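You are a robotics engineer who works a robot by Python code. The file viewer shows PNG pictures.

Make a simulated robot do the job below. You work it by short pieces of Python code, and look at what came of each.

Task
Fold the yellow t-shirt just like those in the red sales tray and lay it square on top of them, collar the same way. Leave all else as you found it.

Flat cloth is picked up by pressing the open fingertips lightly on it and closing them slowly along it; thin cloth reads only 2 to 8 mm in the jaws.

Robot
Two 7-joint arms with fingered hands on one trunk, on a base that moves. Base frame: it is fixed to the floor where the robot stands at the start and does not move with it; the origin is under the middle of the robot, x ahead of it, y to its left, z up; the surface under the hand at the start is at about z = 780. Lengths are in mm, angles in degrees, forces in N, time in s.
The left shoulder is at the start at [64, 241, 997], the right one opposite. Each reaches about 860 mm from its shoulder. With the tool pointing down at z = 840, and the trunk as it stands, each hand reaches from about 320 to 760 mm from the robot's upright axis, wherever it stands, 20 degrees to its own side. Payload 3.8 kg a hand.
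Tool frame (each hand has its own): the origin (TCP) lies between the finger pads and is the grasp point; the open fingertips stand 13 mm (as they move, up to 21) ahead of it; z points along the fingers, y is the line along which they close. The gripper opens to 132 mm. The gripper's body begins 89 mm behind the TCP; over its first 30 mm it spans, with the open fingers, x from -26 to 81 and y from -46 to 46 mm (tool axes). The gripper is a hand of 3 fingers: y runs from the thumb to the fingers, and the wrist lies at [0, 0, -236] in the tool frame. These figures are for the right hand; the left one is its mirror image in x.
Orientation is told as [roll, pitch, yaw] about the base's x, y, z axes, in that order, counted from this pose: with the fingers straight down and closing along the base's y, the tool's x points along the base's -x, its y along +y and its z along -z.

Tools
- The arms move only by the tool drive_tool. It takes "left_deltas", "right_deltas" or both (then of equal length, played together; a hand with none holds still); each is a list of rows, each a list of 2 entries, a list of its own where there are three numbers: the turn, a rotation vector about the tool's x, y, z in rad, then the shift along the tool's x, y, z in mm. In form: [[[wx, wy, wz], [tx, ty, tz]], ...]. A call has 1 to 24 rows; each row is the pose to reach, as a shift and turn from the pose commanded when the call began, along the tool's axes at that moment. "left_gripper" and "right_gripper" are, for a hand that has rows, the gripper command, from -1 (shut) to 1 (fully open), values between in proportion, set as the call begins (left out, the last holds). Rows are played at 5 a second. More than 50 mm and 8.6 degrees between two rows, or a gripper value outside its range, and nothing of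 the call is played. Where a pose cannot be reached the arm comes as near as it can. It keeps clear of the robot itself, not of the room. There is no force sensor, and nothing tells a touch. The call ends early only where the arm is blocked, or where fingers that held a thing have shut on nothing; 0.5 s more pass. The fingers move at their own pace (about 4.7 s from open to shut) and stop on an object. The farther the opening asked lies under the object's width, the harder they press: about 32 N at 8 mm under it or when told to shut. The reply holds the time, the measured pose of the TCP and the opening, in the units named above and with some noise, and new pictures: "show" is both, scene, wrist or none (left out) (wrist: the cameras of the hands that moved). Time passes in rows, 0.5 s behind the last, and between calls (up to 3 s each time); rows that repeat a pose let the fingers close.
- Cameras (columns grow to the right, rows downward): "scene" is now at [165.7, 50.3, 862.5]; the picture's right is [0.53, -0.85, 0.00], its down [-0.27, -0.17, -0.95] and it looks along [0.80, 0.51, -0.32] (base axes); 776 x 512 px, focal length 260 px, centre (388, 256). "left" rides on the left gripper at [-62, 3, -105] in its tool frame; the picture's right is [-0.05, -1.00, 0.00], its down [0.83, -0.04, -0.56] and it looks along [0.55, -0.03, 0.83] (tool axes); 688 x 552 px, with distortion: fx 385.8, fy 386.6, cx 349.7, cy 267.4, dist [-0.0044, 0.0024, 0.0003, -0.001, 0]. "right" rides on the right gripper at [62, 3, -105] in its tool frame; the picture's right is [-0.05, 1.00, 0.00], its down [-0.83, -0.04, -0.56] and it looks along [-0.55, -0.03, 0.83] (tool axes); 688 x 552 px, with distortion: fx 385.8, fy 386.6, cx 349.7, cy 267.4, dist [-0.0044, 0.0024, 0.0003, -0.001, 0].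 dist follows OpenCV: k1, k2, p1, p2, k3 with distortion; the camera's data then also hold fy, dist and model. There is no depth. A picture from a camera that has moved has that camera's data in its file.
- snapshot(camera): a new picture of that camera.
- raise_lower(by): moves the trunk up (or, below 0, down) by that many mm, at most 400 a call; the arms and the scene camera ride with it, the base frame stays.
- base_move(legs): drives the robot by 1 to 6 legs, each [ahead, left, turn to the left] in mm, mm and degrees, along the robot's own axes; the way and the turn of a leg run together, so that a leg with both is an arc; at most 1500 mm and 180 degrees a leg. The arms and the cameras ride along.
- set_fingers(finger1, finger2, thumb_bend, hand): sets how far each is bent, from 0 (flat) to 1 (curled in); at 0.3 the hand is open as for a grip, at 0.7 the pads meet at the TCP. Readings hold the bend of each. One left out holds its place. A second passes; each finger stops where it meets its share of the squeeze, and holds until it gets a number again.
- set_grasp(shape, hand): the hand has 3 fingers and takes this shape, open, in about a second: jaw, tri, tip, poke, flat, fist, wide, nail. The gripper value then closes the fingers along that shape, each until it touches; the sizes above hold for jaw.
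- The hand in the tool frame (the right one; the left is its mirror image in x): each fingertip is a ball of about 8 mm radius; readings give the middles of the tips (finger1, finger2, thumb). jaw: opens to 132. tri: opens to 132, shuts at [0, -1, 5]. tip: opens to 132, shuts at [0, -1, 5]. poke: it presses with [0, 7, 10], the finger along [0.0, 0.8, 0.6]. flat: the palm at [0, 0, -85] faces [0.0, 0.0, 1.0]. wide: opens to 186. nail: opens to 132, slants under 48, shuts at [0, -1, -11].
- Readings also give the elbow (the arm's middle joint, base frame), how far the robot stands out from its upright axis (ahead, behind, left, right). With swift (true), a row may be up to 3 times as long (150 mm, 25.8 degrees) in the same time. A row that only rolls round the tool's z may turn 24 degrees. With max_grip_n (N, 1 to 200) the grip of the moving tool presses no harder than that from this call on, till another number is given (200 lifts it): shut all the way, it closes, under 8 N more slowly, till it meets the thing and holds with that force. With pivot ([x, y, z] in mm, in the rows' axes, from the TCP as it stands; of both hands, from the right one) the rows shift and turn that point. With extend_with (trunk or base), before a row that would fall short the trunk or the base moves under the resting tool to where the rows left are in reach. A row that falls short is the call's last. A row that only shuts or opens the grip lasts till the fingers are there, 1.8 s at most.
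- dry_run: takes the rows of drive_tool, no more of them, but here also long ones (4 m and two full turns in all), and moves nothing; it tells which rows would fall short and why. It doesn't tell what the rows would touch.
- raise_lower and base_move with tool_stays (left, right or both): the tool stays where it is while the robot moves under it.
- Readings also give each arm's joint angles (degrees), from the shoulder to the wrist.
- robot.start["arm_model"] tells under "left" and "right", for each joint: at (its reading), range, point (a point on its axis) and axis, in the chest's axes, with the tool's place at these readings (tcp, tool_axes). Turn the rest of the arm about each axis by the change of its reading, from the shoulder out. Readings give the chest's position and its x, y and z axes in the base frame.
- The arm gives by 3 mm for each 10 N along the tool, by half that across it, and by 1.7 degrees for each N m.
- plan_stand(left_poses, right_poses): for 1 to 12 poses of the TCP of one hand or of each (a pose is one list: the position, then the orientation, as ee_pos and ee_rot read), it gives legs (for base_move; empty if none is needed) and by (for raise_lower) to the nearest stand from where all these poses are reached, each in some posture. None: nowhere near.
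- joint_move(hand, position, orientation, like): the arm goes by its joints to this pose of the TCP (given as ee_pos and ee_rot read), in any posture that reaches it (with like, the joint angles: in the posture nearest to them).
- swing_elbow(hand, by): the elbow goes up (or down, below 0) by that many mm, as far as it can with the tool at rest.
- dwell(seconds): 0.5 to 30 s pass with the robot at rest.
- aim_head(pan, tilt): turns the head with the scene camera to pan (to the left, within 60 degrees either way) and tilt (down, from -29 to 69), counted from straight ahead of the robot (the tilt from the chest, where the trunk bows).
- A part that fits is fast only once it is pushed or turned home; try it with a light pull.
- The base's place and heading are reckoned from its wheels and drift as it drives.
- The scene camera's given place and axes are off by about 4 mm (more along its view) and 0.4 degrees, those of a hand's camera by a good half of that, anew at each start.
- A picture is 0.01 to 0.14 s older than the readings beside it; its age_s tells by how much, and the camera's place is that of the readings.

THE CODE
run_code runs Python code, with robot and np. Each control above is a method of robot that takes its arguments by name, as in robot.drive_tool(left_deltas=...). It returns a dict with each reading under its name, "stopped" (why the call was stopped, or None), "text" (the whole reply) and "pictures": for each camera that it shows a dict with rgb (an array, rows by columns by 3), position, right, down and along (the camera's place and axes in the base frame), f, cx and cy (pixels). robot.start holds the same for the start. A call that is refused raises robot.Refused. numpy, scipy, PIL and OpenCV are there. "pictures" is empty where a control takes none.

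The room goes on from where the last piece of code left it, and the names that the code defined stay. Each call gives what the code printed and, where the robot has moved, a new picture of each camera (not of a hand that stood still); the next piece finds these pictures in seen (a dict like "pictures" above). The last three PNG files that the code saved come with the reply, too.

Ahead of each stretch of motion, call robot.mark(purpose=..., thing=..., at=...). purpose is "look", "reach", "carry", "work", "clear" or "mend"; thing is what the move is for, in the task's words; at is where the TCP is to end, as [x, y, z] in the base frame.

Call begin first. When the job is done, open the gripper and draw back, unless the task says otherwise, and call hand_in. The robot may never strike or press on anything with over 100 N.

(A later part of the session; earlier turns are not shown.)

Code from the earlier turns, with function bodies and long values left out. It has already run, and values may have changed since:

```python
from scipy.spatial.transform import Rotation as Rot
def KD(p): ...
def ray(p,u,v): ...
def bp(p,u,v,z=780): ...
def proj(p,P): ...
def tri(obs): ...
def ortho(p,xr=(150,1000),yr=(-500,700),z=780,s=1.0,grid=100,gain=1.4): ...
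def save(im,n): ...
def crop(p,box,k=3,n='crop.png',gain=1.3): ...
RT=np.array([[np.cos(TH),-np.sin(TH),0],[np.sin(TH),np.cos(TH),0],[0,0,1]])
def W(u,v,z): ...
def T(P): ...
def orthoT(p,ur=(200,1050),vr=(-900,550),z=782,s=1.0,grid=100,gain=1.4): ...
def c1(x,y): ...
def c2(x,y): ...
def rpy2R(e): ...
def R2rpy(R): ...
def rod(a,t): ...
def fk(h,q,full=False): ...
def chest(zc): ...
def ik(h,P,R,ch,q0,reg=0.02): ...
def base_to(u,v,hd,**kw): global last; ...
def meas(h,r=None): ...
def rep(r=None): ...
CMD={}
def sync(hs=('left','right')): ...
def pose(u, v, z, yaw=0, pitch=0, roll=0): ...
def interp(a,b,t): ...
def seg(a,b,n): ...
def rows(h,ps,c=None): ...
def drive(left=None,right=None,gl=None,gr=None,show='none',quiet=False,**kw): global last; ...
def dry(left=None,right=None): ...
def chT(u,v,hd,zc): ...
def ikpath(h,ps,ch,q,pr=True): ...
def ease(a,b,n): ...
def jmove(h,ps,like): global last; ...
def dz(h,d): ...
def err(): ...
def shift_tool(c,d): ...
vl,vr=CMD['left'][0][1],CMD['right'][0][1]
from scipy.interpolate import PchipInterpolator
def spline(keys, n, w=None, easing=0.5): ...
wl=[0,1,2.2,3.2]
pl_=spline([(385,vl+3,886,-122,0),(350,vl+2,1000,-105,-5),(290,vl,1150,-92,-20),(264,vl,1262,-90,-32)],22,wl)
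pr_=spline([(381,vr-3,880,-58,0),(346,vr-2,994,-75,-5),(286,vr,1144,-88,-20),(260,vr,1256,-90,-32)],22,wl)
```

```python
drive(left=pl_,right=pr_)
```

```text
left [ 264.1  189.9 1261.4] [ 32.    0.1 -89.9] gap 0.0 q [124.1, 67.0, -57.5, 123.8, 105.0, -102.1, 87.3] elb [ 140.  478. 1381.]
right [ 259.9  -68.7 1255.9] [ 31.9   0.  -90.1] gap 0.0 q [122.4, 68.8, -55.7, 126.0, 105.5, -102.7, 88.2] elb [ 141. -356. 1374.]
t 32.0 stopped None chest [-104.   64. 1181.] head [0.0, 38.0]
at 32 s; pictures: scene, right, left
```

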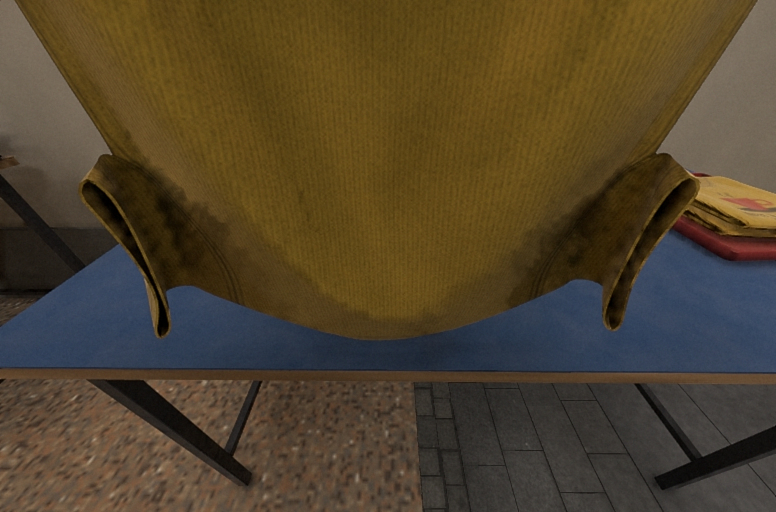

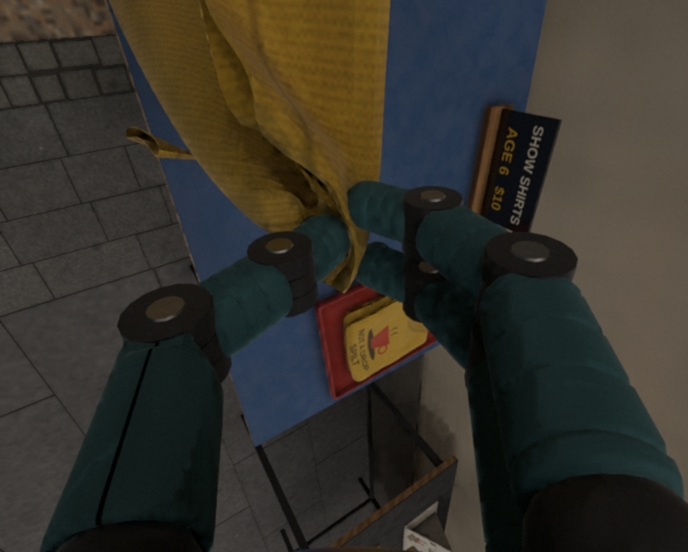

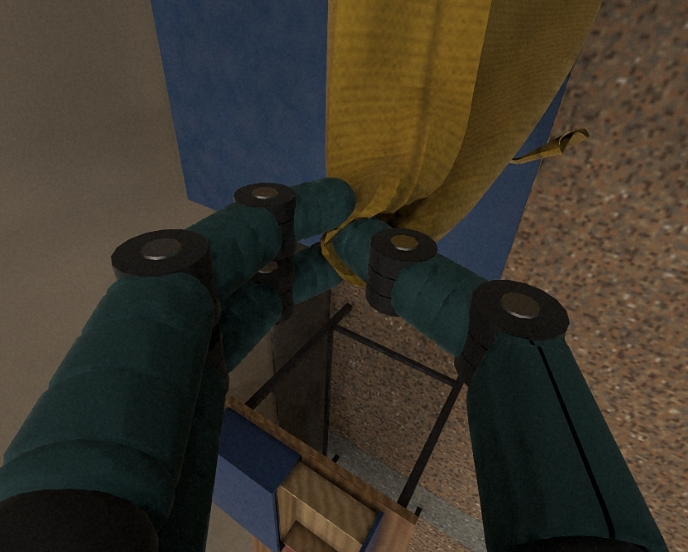

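```python
S=robot.snapshot(camera='scene')['pictures']['scene']; Rr=robot.snapshot(camera='right')['pictures']['right']; Ll=robot.snapshot(camera='left')['pictures']['left']
print(T(S['position']),T(bp(S,388,340,782)))
print([(T(X),e) for X,e in (tri([(S,613,329),(Rr,192,157)]),tri([(S,697,183),(Rr,127,131)]),tri([(S,163,336),(Ll,513,161)]),tri([(S,82,185),(Ll,588,132)]))])
crop(S,(40,100,740,400),2,'a.png',1.8); crop(Rr,(80,0,480,320),3,'b.png',1.8); crop(Ll,(280,0,688,320),3,'c.png',1.8)
```

```text
[ 105.33   65.43 1050.3 ] [287.21  66.59 782.  ]
[(array([ 278.8 , -157.45,  827.16]), [array([-11.6,  -6.2]), array([-5.1,  6.5])]), (array([ 219.57,  -73.61, 1003.92]), [array([-0.8, -0.1]), array([-0.2,  0.3])]), (array([273.37, 285.73, 823.3 ]), [array([16.4, -8.9]), array([7.1, 8.9])]), (array([ 211.96,  194.2 , 1005.89]), [array([ 8.8, -1.1]), array([2., 3.])])]
at 33 s; pictures: a.png, b.png, c.png
```

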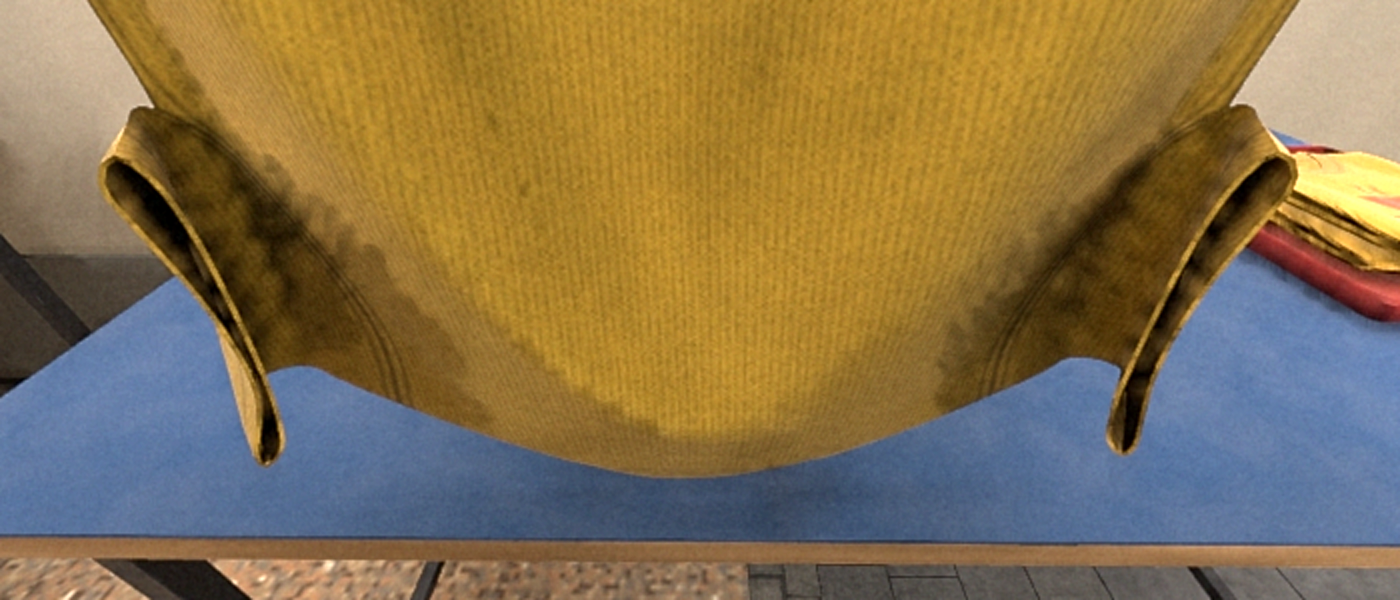

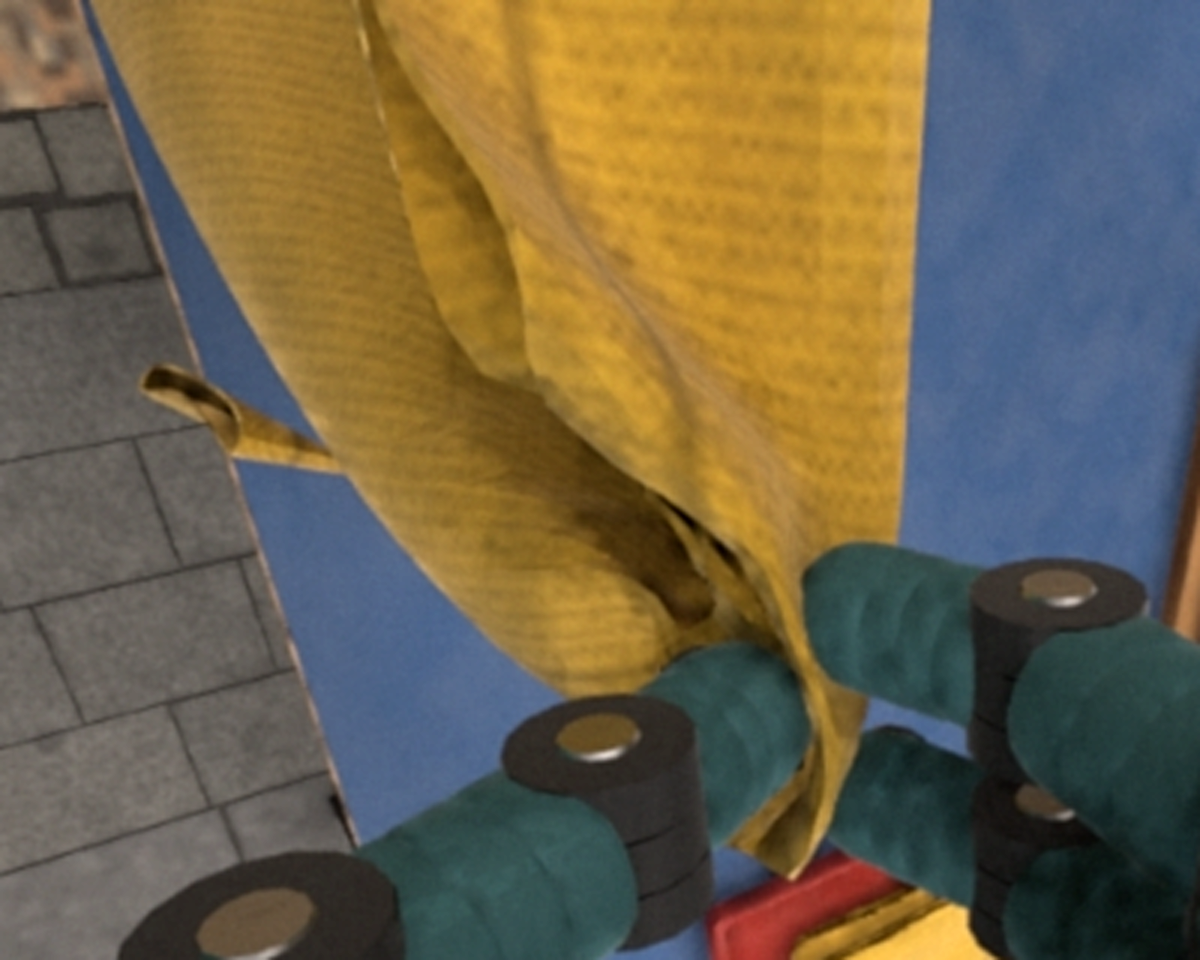

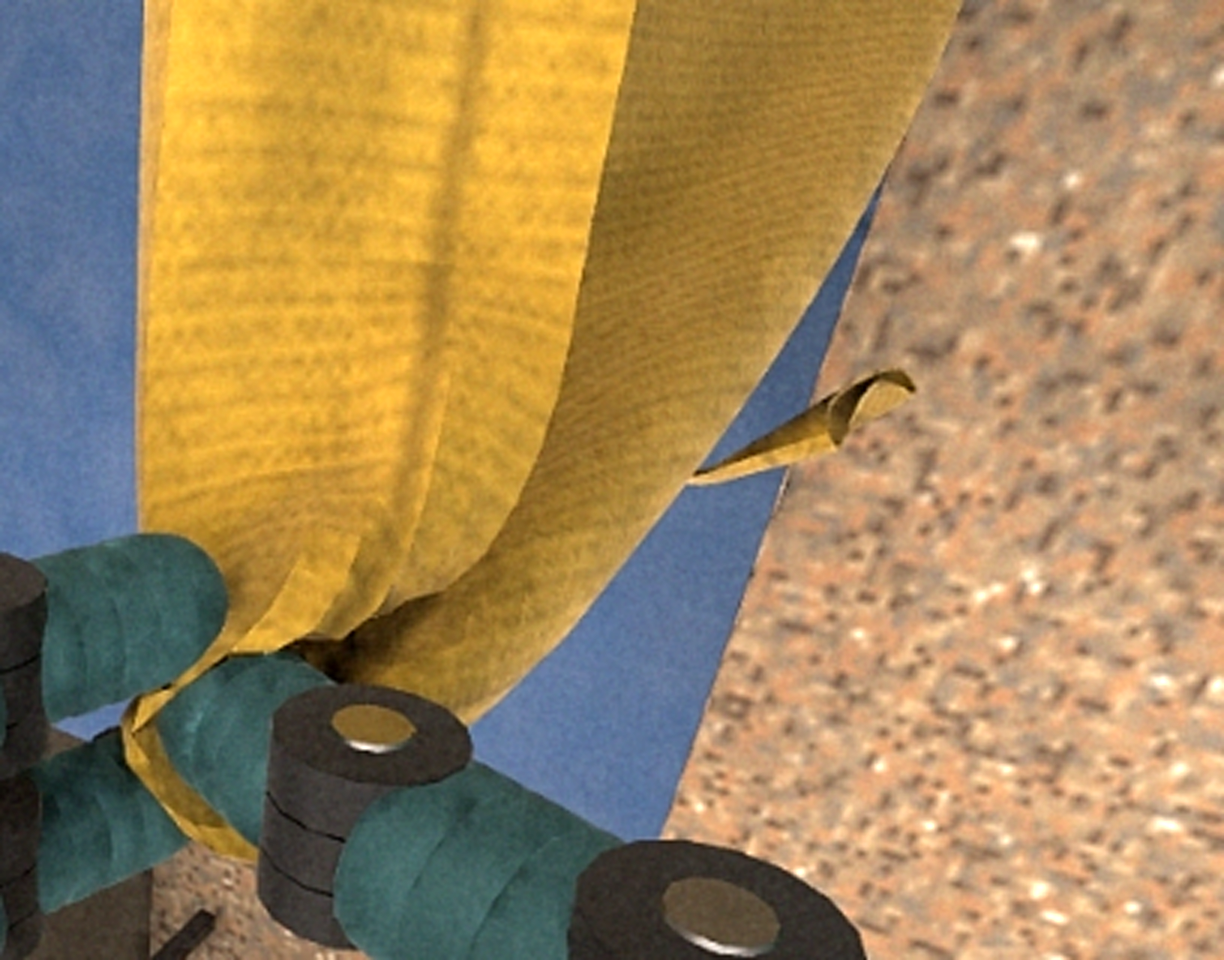

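```python
robot.mark(purpose="work",thing="lay the yellow t-shirt face down",at=W(738,vr,802).tolist())
keys=[(260,1256,-32),(292,1258,-30),(350,1215,-24),(420,1148,-16),(480,1085,-10)]
pl_=spline([(u+4,vl,z+6,-90,p) for u,z,p in keys],20)
pr_=spline([(u,vr,z,-90,p) for u,z,p in keys],20)
drive(left=pl_,right=pr_)
```

```text
left [ 484.7  189.4 1090.6] [ 10.2  -0.2 -90.2] gap 0.0 q [103.9, 45.6, -71.5, 73.8, 92.8, -92.3, 50.3] elb [ 237.  401. 1272.]
right [ 480.2  -68.3 1084.9] [ 10.2   0.  -90.1] gap 0.0 q [102.8, 48.1, -71.6, 77.0, 92.6, -91.9, 51.6] elb [ 236. -283. 1269.]
t 37.5 stopped None chest [-104.   64. 1180.] head [0.0, 38.0]
at 38 s; pictures: scene, right, left
```

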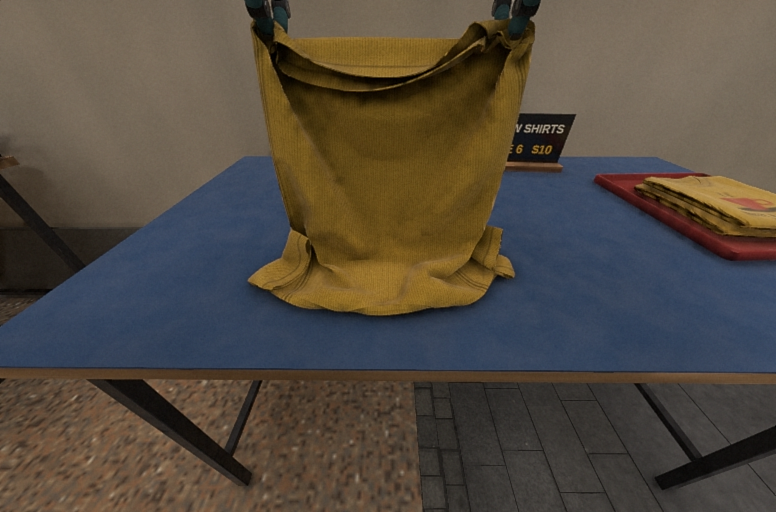

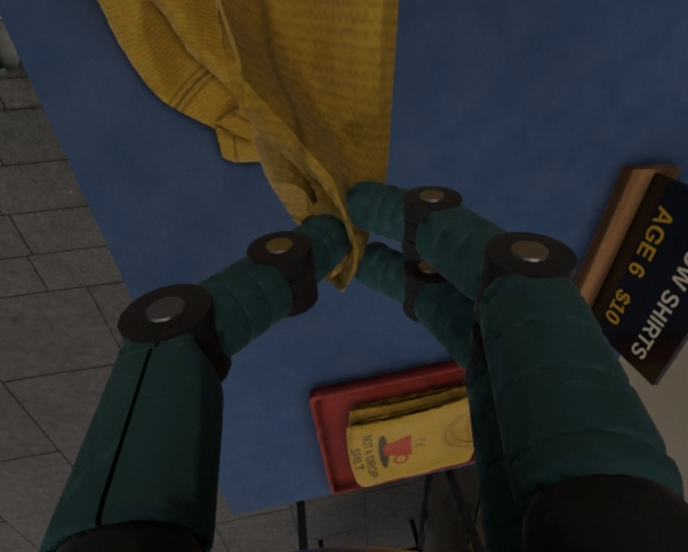

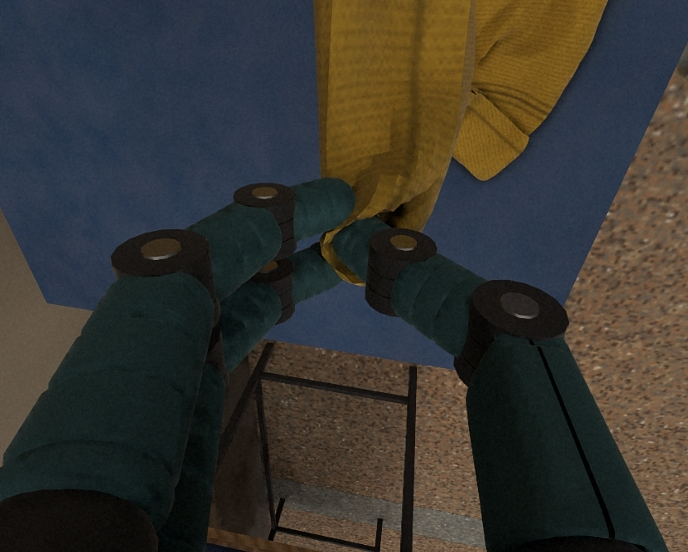

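```python
S=seen['scene'];Rr=seen['right'];Ll=seen['left']; R5=Rr
crop(S,(230,200,540,330),4.5,'a.png',1.6); save(orthoT(S,ur=(230,560),vr=(-220,340),z=786,s=2.4,grid=50),'b.png'); save(orthoT(Rr,ur=(420,860),vr=(-840,-440),z=820,s=2.2,grid=50,gain=1.8),'c.png')
```

```text
at 38 s; pictures: a.png, b.png, c.png
```

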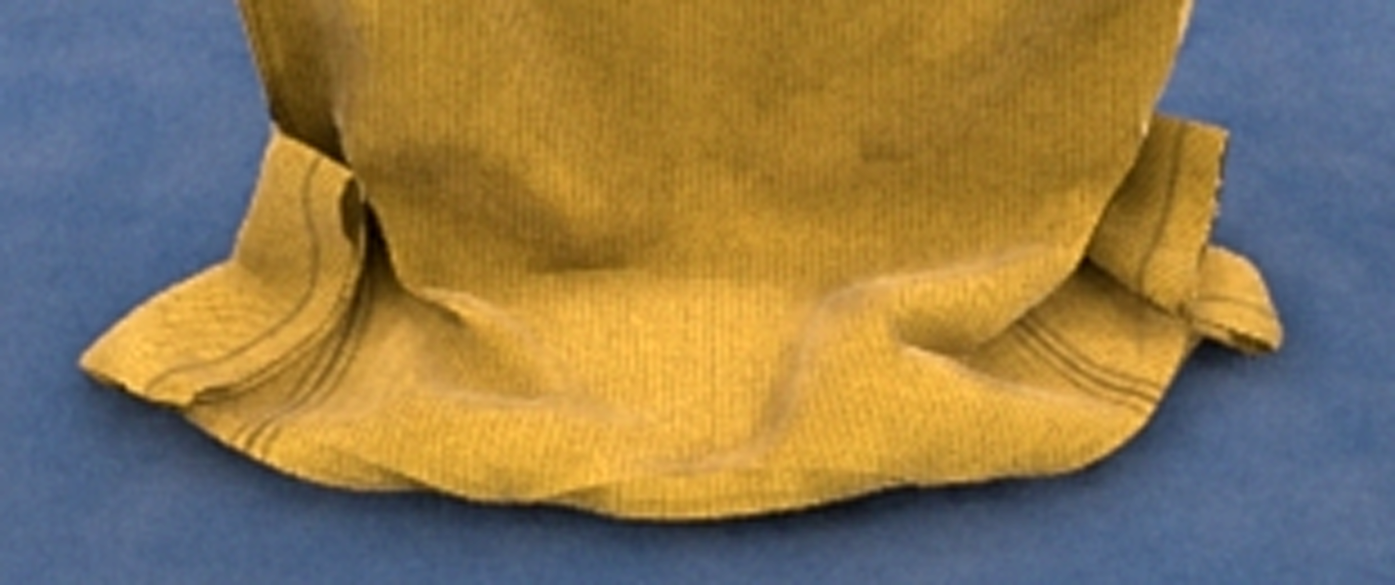

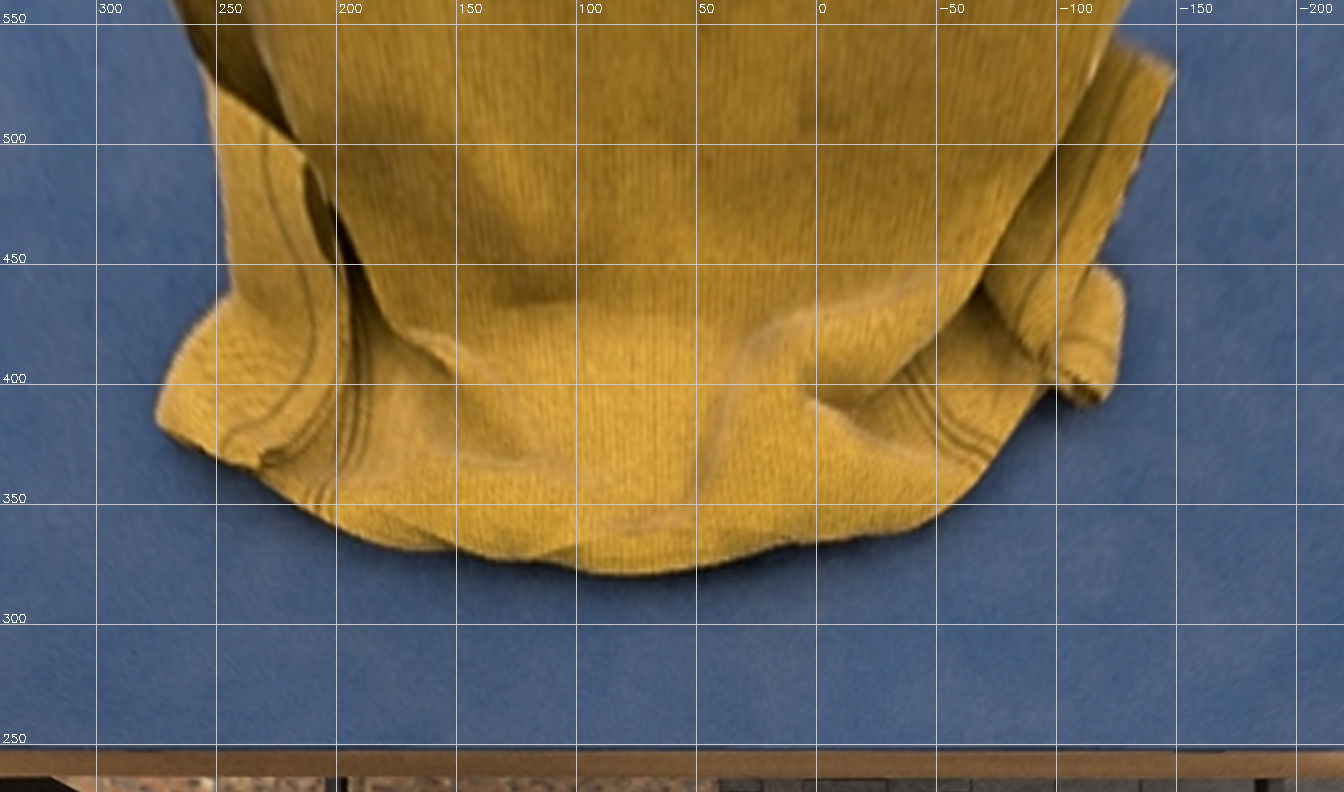

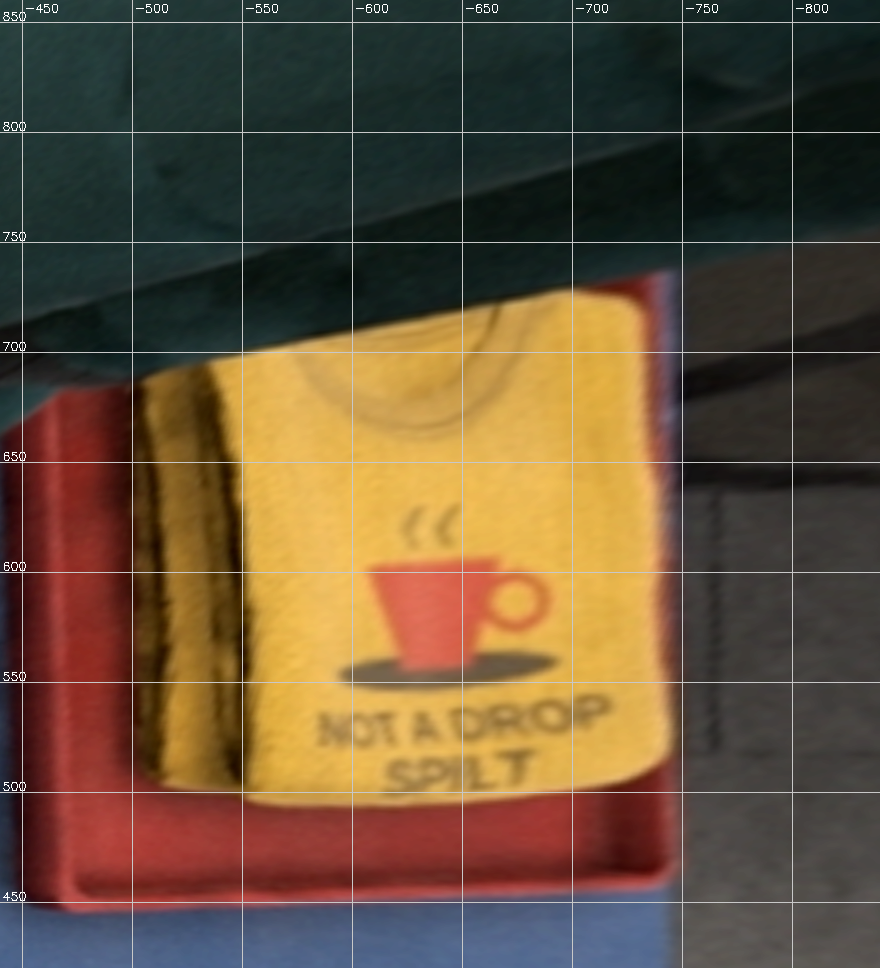

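```python
base_to(80,64,0,tool_stays='both'); rep(); sync()
ul,vl,zl=CMD['left'][0]; ur_,vr,zr=CMD['right'][0]
drive(left=ease(CMD['left'],pose(604,vl+3,1076,-90,-5),10),right=ease(CMD['right'],pose(600,vr-3,1070,-90,-5),10))
```

```text
base [85.73 65.01] 0.3000000000000007 None t 42.3
left [ 485.1  191.3 1090.6] [ 10.1  -0.1 -89.9] gap 0.0 q [103.3, 62.0, -67.5, 118.2, 100.0, -92.4, 79.8] elb [ 366.  479. 1291.]
right [ 481.5  -66.1 1085.2] [ 10.2   0.2 -89.8] gap 0.0 q [101.6, 62.8, -66.4, 119.8, 99.3, -92.5, 80.1] elb [ 366. -355. 1285.]
t 42.3 stopped None chest [  70.   65. 1181.] head [0.0, 38.0]
left [ 604.9  194.4 1075.9] [  4.9  -0.1 -90.1] gap 0.0 q [101.3, 50.4, -70.3, 85.4, 97.0, -94.9, 57.2] elb [ 403.  428. 1267.]
right [ 601.2  -68.9 1069.3] [  5.1  -0.2 -89.8] gap 0.0 q [99.9, 51.3, -69.5, 87.5, 96.0, -95.0, 58.0] elb [ 402. -305. 1261.]
t 44.8 stopped None chest [  71.   65. 1181.] head [0.0, 38.0]
at 45 s; pictures: scene, right, left
```

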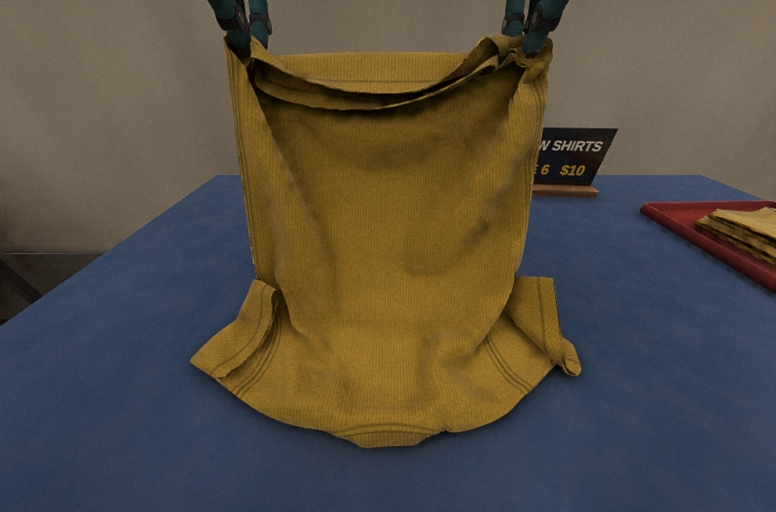

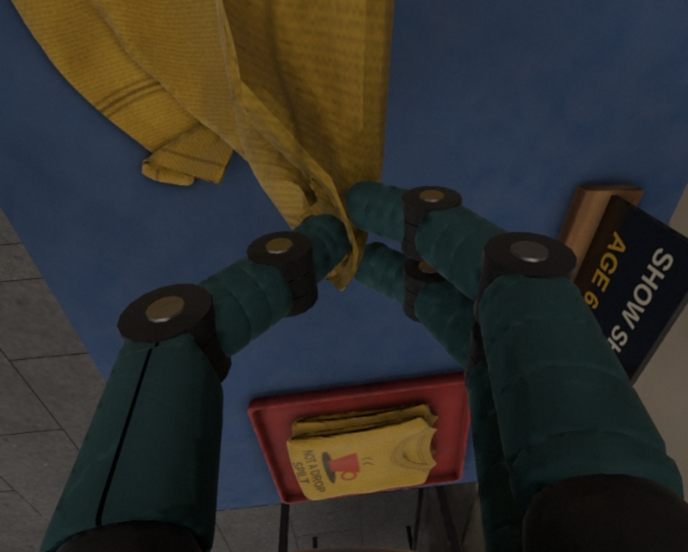

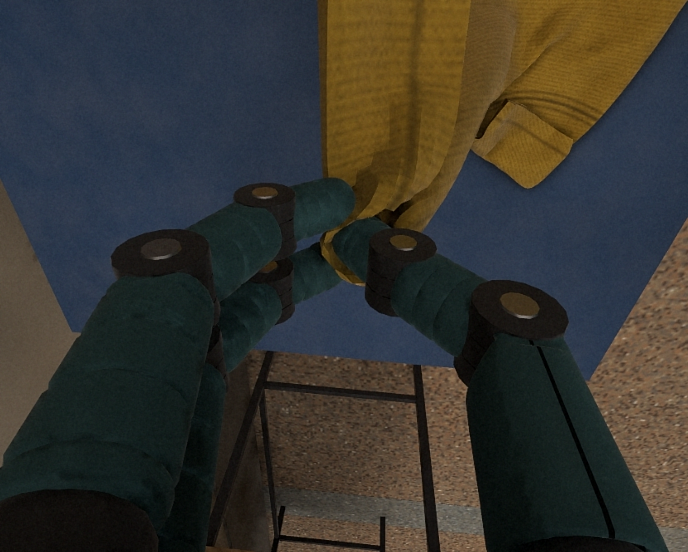

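```python
last=robot.raise_lower(by=-110); rep(); sync()
vl=CMD['left'][0][1]; vr=CMD['right'][0][1]; u0_,z0_=CMD['right'][0][[0,2]]
keys=[(u0_,z0_,-5,0),(690,950,-6,8),(760,900,-9,18),(795,850,-12,25)]
pl_=spline([(u+4,vl,z+6,-90+y,p) for u,z,p,y in keys],14)
pr_=spline([(u,vr,z,-90-y,p) for u,z,p,y in keys],14)
dry(pl_,pr_)
```

```text
left [603.7 194.5 967.6] [  4.9   0.  -89.9] gap 0.0 q [104.6, 52.6, -43.7, 100.2, 87.5, -114.2, 68.6] elb [ 468.  437. 1072.]
right [600.6 -69.1 961.6] [  5.    0.2 -90.1] gap 0.0 q [102.8, 53.3, -42.6, 102.0, 87.1, -114.1, 69.0] elb [ 466. -313. 1065.]
t 47.3 stopped None chest [ 127.   65. 1068.] head [0.0, 38.0]
every row is in reach
left fingertips at the last pose, as now bent (base frame): [[670.0, 494.0, 852.0], [653.0, 511.0, 850.0], [655.0, 495.0, 850.0]]
right fingertips at the last pose, as now bent (base frame): [[765.0, 266.0, 845.0], [765.0, 242.0, 842.0], [748.0, 254.0, 842.0]]
at 47 s; pictures: scene, right, left
```

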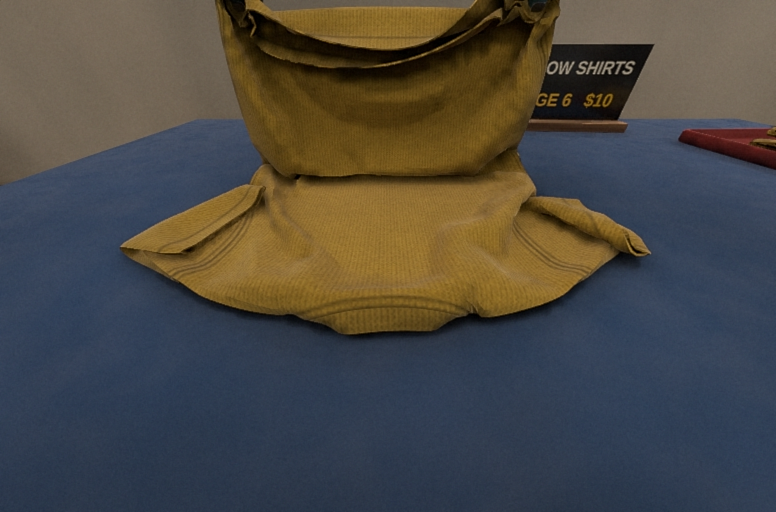

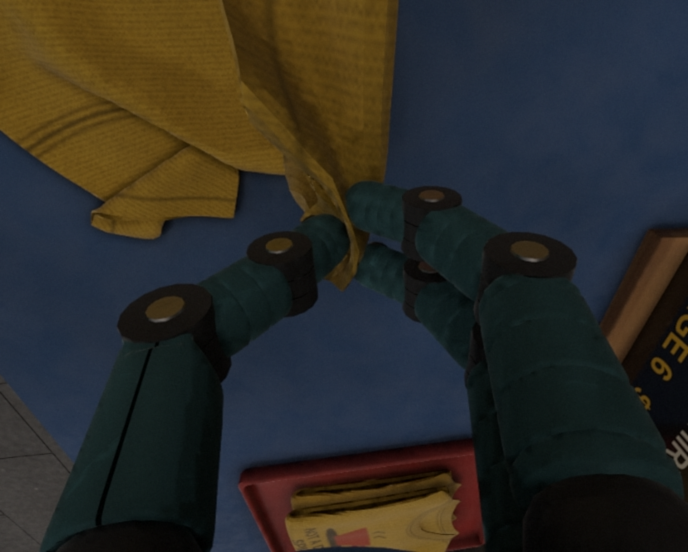

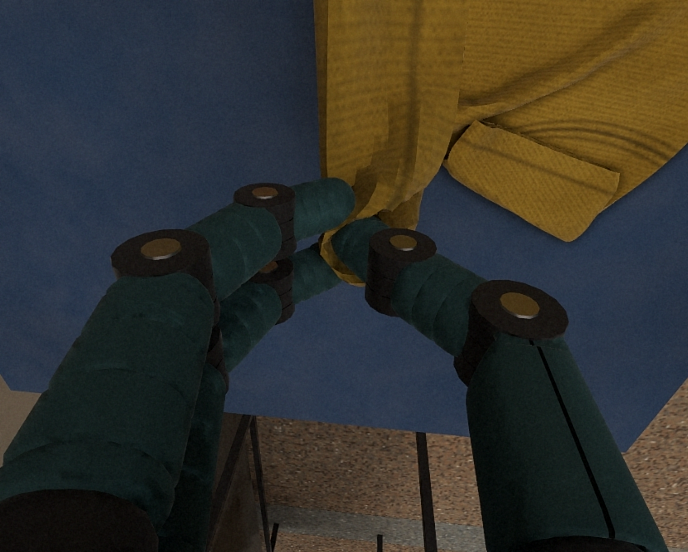

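```python
drive(left=pl_,right=pr_,show='scene'); S=last['pictures']['scene']; print(T(S['position']))
save(orthoT(S,ur=(230,900),vr=(-300,420),z=784,s=1.5,grid=50),'b.png')
```

```text
left [799.6 194.  854.1] [ 11.2  -5.1 -65.6] gap 0.0 q [110.0, 37.5, -64.9, 51.1, 75.8, -84.9, 61.8] elb [ 494.  348. 1064.]
right [795.2 -69.  847.7] [  11.     4.9 -114.2] gap 0.0 q [108.8, 38.9, -64.5, 53.5, 75.4, -85.0, 62.5] elb [ 493. -227. 1060.]
t 51.5 stopped None chest [ 128.   65. 1068.] head [0.0, 38.0]
[266.41  64.74 908.1 ]
at 52 s; pictures: scene, right, left, b.png
```

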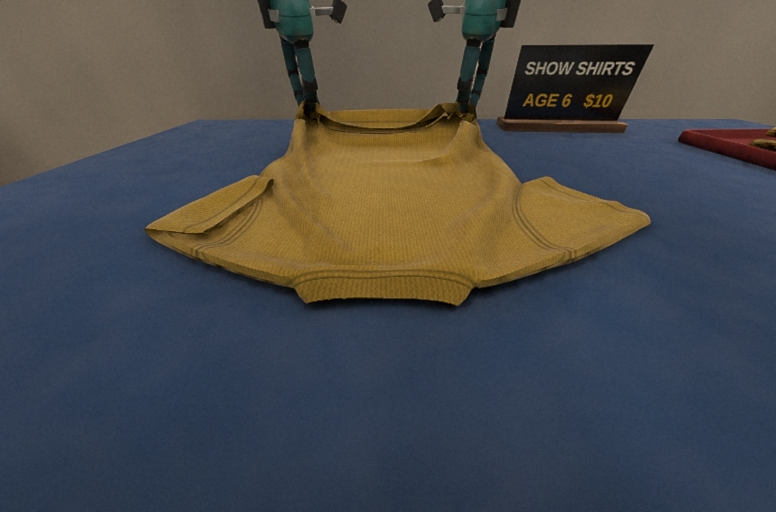

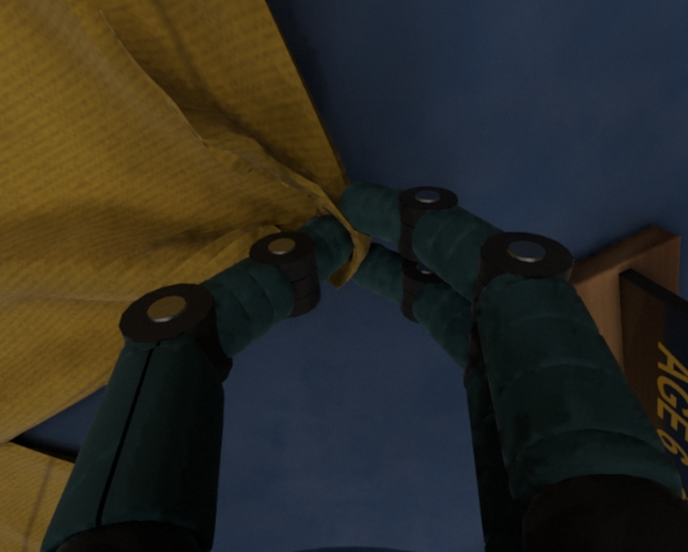

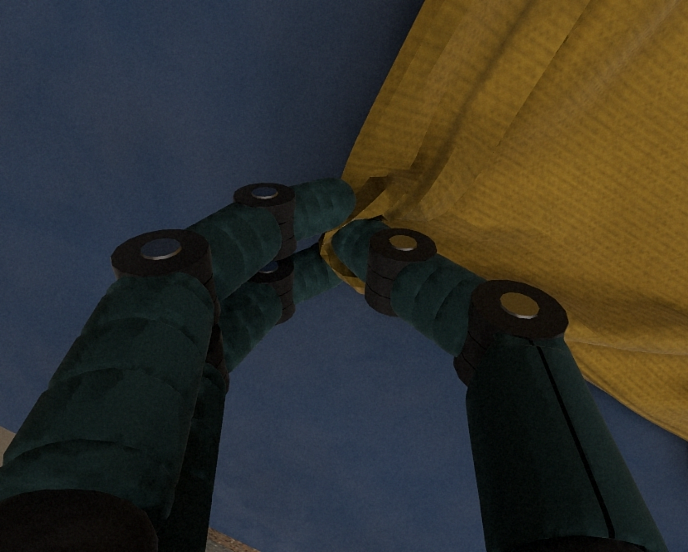

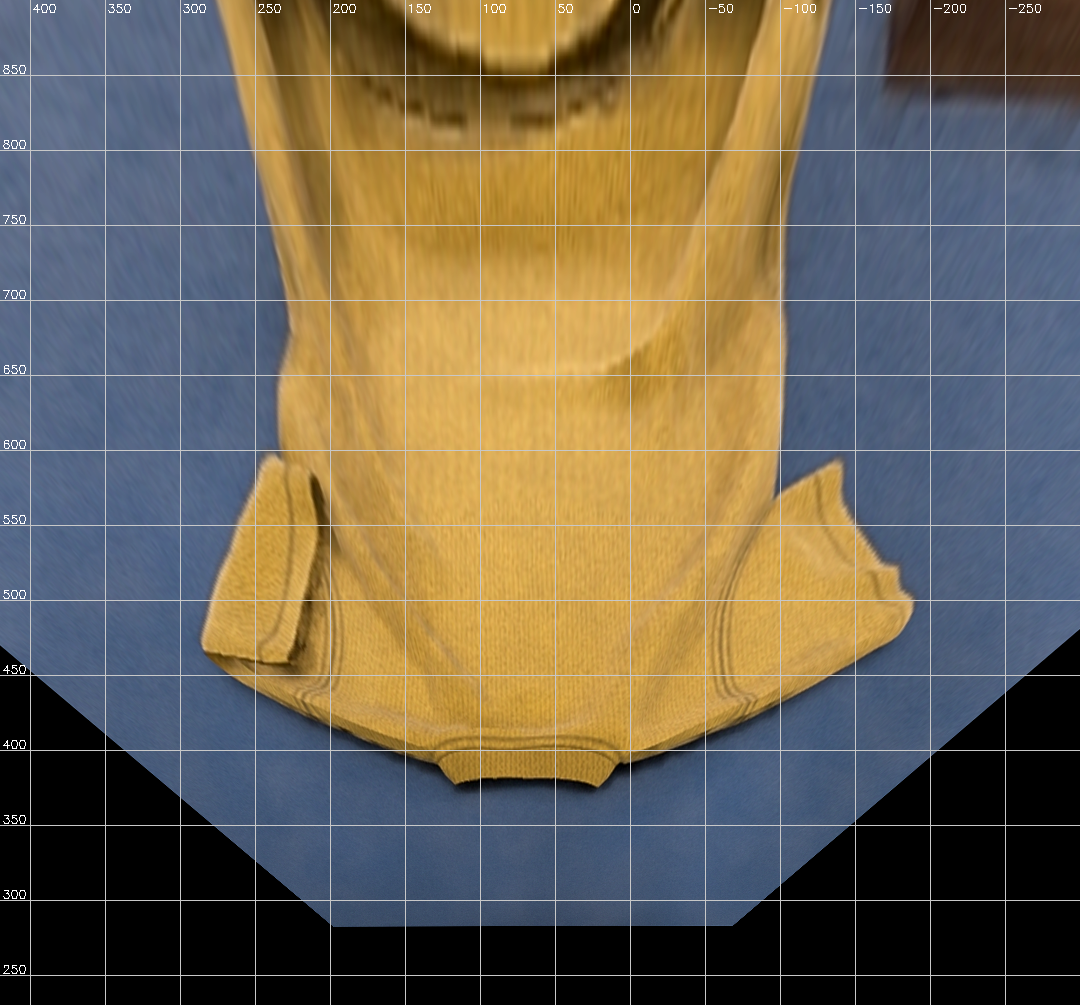

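```python
vl=CMD['left'][0][1]; vr=CMD['right'][0][1]
drive(left=ease(CMD['left'],pose(808,vl+2,809,-58,-12),5),right=ease(CMD['right'],pose(804,vr-2,803,-122,-12),5),quiet=True); err()
robot.mark(purpose="clear",thing="hem of the yellow t-shirt",at=W(790,vr-15,900).tolist())
a=shift_tool(CMD['left'],[0,18,-3]); b=shift_tool(CMD['right'],[0,18,-3])
drive(left=seg(CMD['left'],a,7),right=seg(CMD['right'],b,7),gl=40,gr=40,quiet=True,show='both'); err()
```

```text
left z 809.6 dev [ 0.7 -0.4  0.6] rot [ 0.1 -0.1 -0.2] gap 0.0 [[-12.0, 6.4, 5.1], [11.8, 7.2, 5.5], [0.0, -3.5, 3.5]]
  right z 802.4 dev [-0.6  0.2 -0.6] rot [-0.5  0.2  0.3] gap 0.0 [[12.4, 4.5, 4.5], [-11.7, 7.1, 6.1], [0.2, -7.5, 3.8]]
  left z 813.7 dev [ 0.4 -0.3 -1.4] rot [ 0.1 -0.1 -0.2] gap 42.1 [[-12.4, 27.9, 4.5], [11.4, 28.8, 4.6], [-0.1, -31.2, 4.1]]
  right z 807.3 dev [-0.2  0.  -1.8] rot [0.  0.3 0.3] gap 42.1 [[11.6, 29.0, 4.2], [-11.9, 27.8, 4.1], [-0.1, -30.7, 3.6]]
at 56 s; pictures: scene, right, left
```

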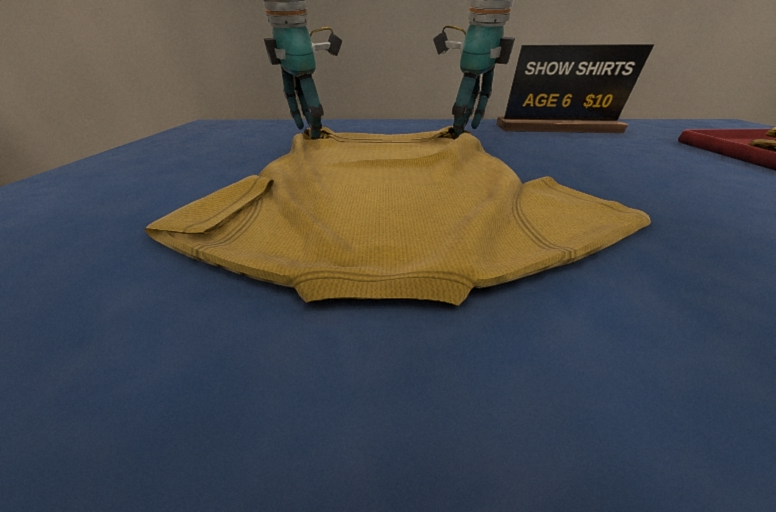

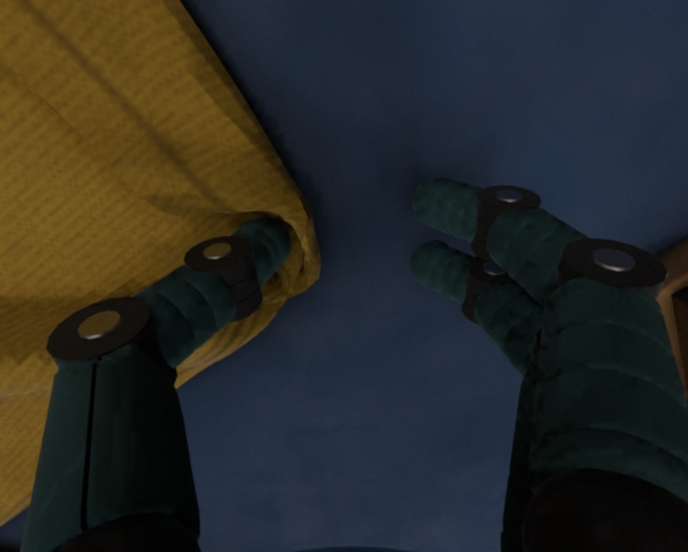

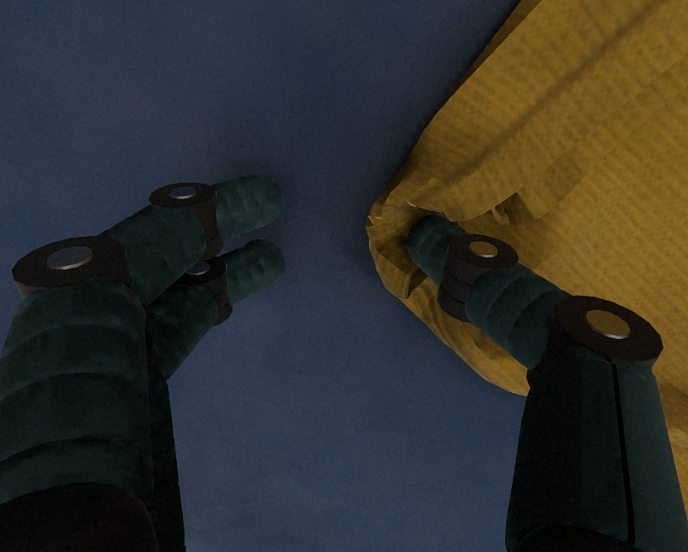

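```python
Rr=seen['right'];Ll=seen['left'];S=seen['scene']
print('sign',T(bp(Rr,657,290,800)),T(bp(Rr,657,290,783)),T(bp(S,497,130,782)))
print(CMD['left'][0],CMD['right'][0])
def tips(h,r=None):
    r=r or last; p,R=meas(h,r); return [(p+R@np.array(t)).round() for t in r[h+'_fingertips']]
print(tips('left'),tips('right'))
def at_tip(tip,R,off): return (np.array(tip,float)-R@np.array(off,float),R)
offT=[0,-31,4]
tl=CMD['left'][0]+CMD['left'][1]@offT; tr=CMD['right'][0]+CMD['right'][1]@offT
a=at_tip(tl+[4,30,0],pose(0,0,0,-45,-12)[1],offT); b=at_tip(tr+[4,-30,0],pose(0,0,0,-135,-12)[1],offT)
robot.mark(purpose="mend",thing="spread the curled hem of the yellow t-shirt",at=(RT@b[0]).tolist())
drive(left=seg(CMD['left'],a,6),right=seg(CMD['right'],b,6),quiet=True); err()
```

```text
sign [ 907.33 -182.53  800.  ] [ 918.44 -205.01  783.  ] [ 855.24 -160.77  782.  ]
[822.31 206.03 815.11] [818.31 -80.64 809.11]
[array([853., 210., 816.]), array([842., 231., 813.]), array([798., 189., 804.])] [array([849., -86., 809.]), array([ 836., -105.,  807.]), array([793., -65., 798.])]
  left z 813.1 dev [ 0.4  0.3 -1.1] rot [ 0.1 -0.1 -0. ] gap 40.8 [[-12.4, 27.9, 4.5], [11.4, 28.8, 4.6], [-0.1, -28.7, 4.2]]
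  right z 806.8 dev [ 0.  -0.2 -1.4] rot [-0.1  0.2  0.1] gap 40.0 [[11.6, 29.0, 4.2], [-11.9, 27.8, 4.1], [-0.3, -30.3, 4.6]]
at 57 s; pictures: scene, right, left
```

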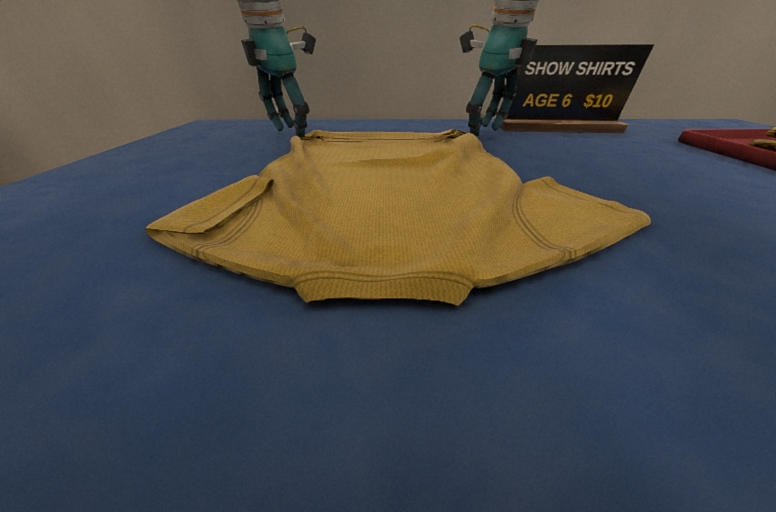

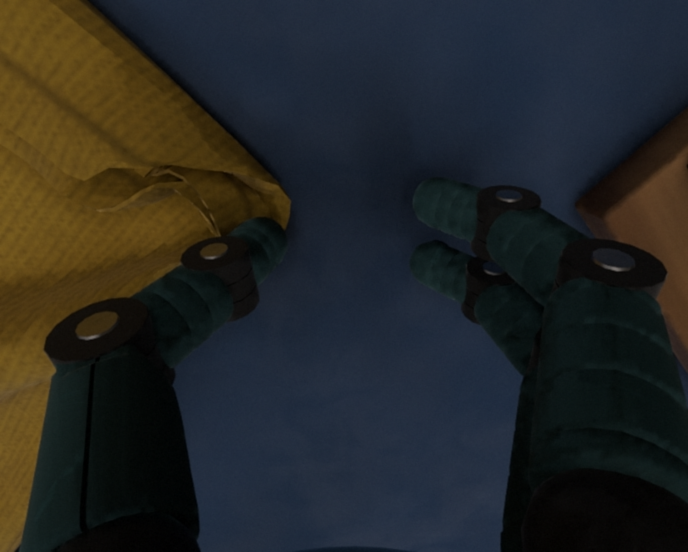

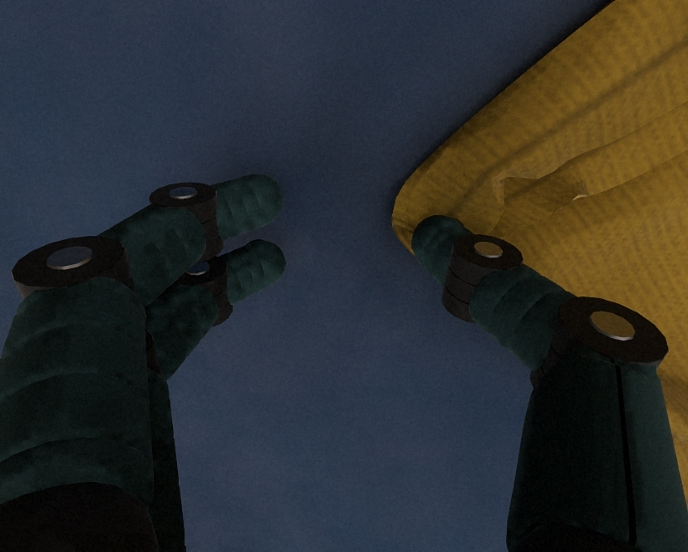

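```python
robot.mark(purpose="clear",thing="hem of the yellow t-shirt",at=W(660,-80,1000).tolist())
pl_=spline([(*CMD['left'][0],-45,-12),(805,243,860,-70,-12),(740,225,890,-130,-6),(680,205,900,-165,0)],16)
pr_=spline([(*CMD['right'][0],-135,-12),(800,-116,854,-110,-12),(736,-100,884,-50,-6),(676,-80,894,-15,0)],16)
print(max(np.degrees(Rot.from_matrix(a[1].T@b[1]).magnitude()) for a,b in zip(pr_,pr_[1:])))
drive(left=pl_,right=pr_,show='wrist'); Ra,La=last['pictures']['right'],last['pictures']['left']
last=robot.raise_lower(by=110); rep(); sync()
```

```text
11.240615834067887
Traceback (most recent call last):
  File "code29", line 6, in <module>
    drive(left=pl_,right=pr_,show='wrist'); Ra,La=last['pictures']['right'],last['pictures']['left']
    ~~~~~^^^^^^^^^^^^^^^^^^^^^^^^^^^^^^^^^
  File "code11", line 25, in drive
    last=robot.drive_tool(show=show,**a,**kw)
Refused: row 6 steps farther than a row can; nothing moved
at 58 s; pictures: scene
```

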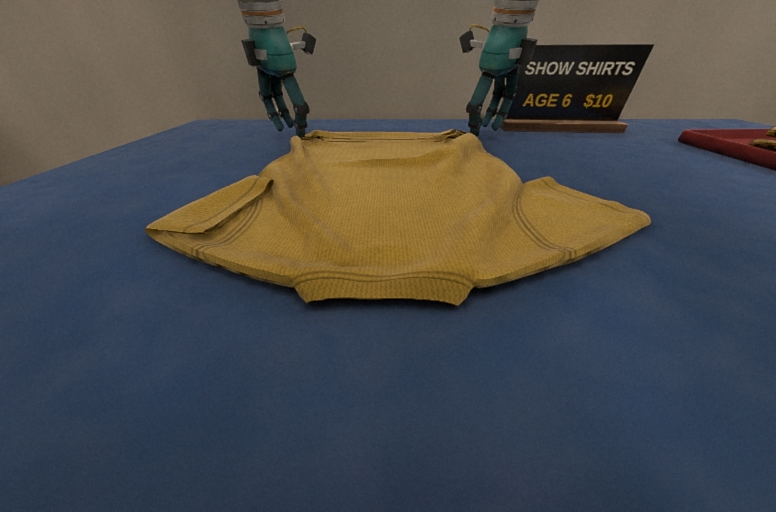

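```python
pl_=spline([(*CMD['left'][0],-45,-12),(805,243,860,-70,-12),(740,225,890,-130,-6),(680,205,900,-165,0)],20,easing=0.15)
pr_=spline([(*CMD['right'][0],-135,-12),(800,-116,854,-110,-12),(736,-100,884,-50,-6),(676,-80,894,-15,0)],20,easing=0.15)
print(max(np.degrees(Rot.from_matrix(a[1].T@b[1]).magnitude()) for a,b in zip(pr_,pr_[1:])))
drive(left=pl_,right=pr_,show='wrist'); Ra,La=last['pictures']['right'],last['pictures']['left']
save(np.hstack([orthoT(La,ur=(560,920),vr=(60,320),z=788,s=2.5,grid=50,gain=1.9),orthoT(Ra,ur=(560,920),vr=(-200,60),z=784,s=2.5,grid=50,gain=1.9)]),'a.png')
last=robot.raise_lower(by=110); rep(); sync()
```

```text
7.626409902678114
left [680.6 204.9 899. ] [   0.1    0.1 -165.2] gap 40.8 q [110.0, 50.9, -62.9, 78.4, 89.4, -99.7, -23.4] elb [ 476.  418. 1085.]
right [675.6 -79.7 892.2] [ -0.1   0.2 -14.7] gap 41.0 q [109.3, 52.2, -63.7, 80.2, 90.0, -98.9, -22.8] elb [ 474. -294. 1083.]
t 62.0 stopped None chest [ 128.   65. 1066.] head [0.0, 38.0]
left [ 681.2  205.4 1004.7] [   0.    -0.5 -165.1] gap 40.8 q [87.4, 30.9, -46.5, 54.2, 70.5, -105.9, -39.0] elb [ 432.  354. 1171.]
right [676.7 -79.6 997.8] [ -0.1   0.2 -14.7] gap 41.0 q [85.9, 32.6, -47.0, 57.6, 71.3, -105.5, -37.6] elb [ 430. -235. 1165.]
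t 63.9 stopped None chest [  72.   64. 1181.] head [0.0, 38.0]
at 64 s; pictures: scene, right, left, a.png
```

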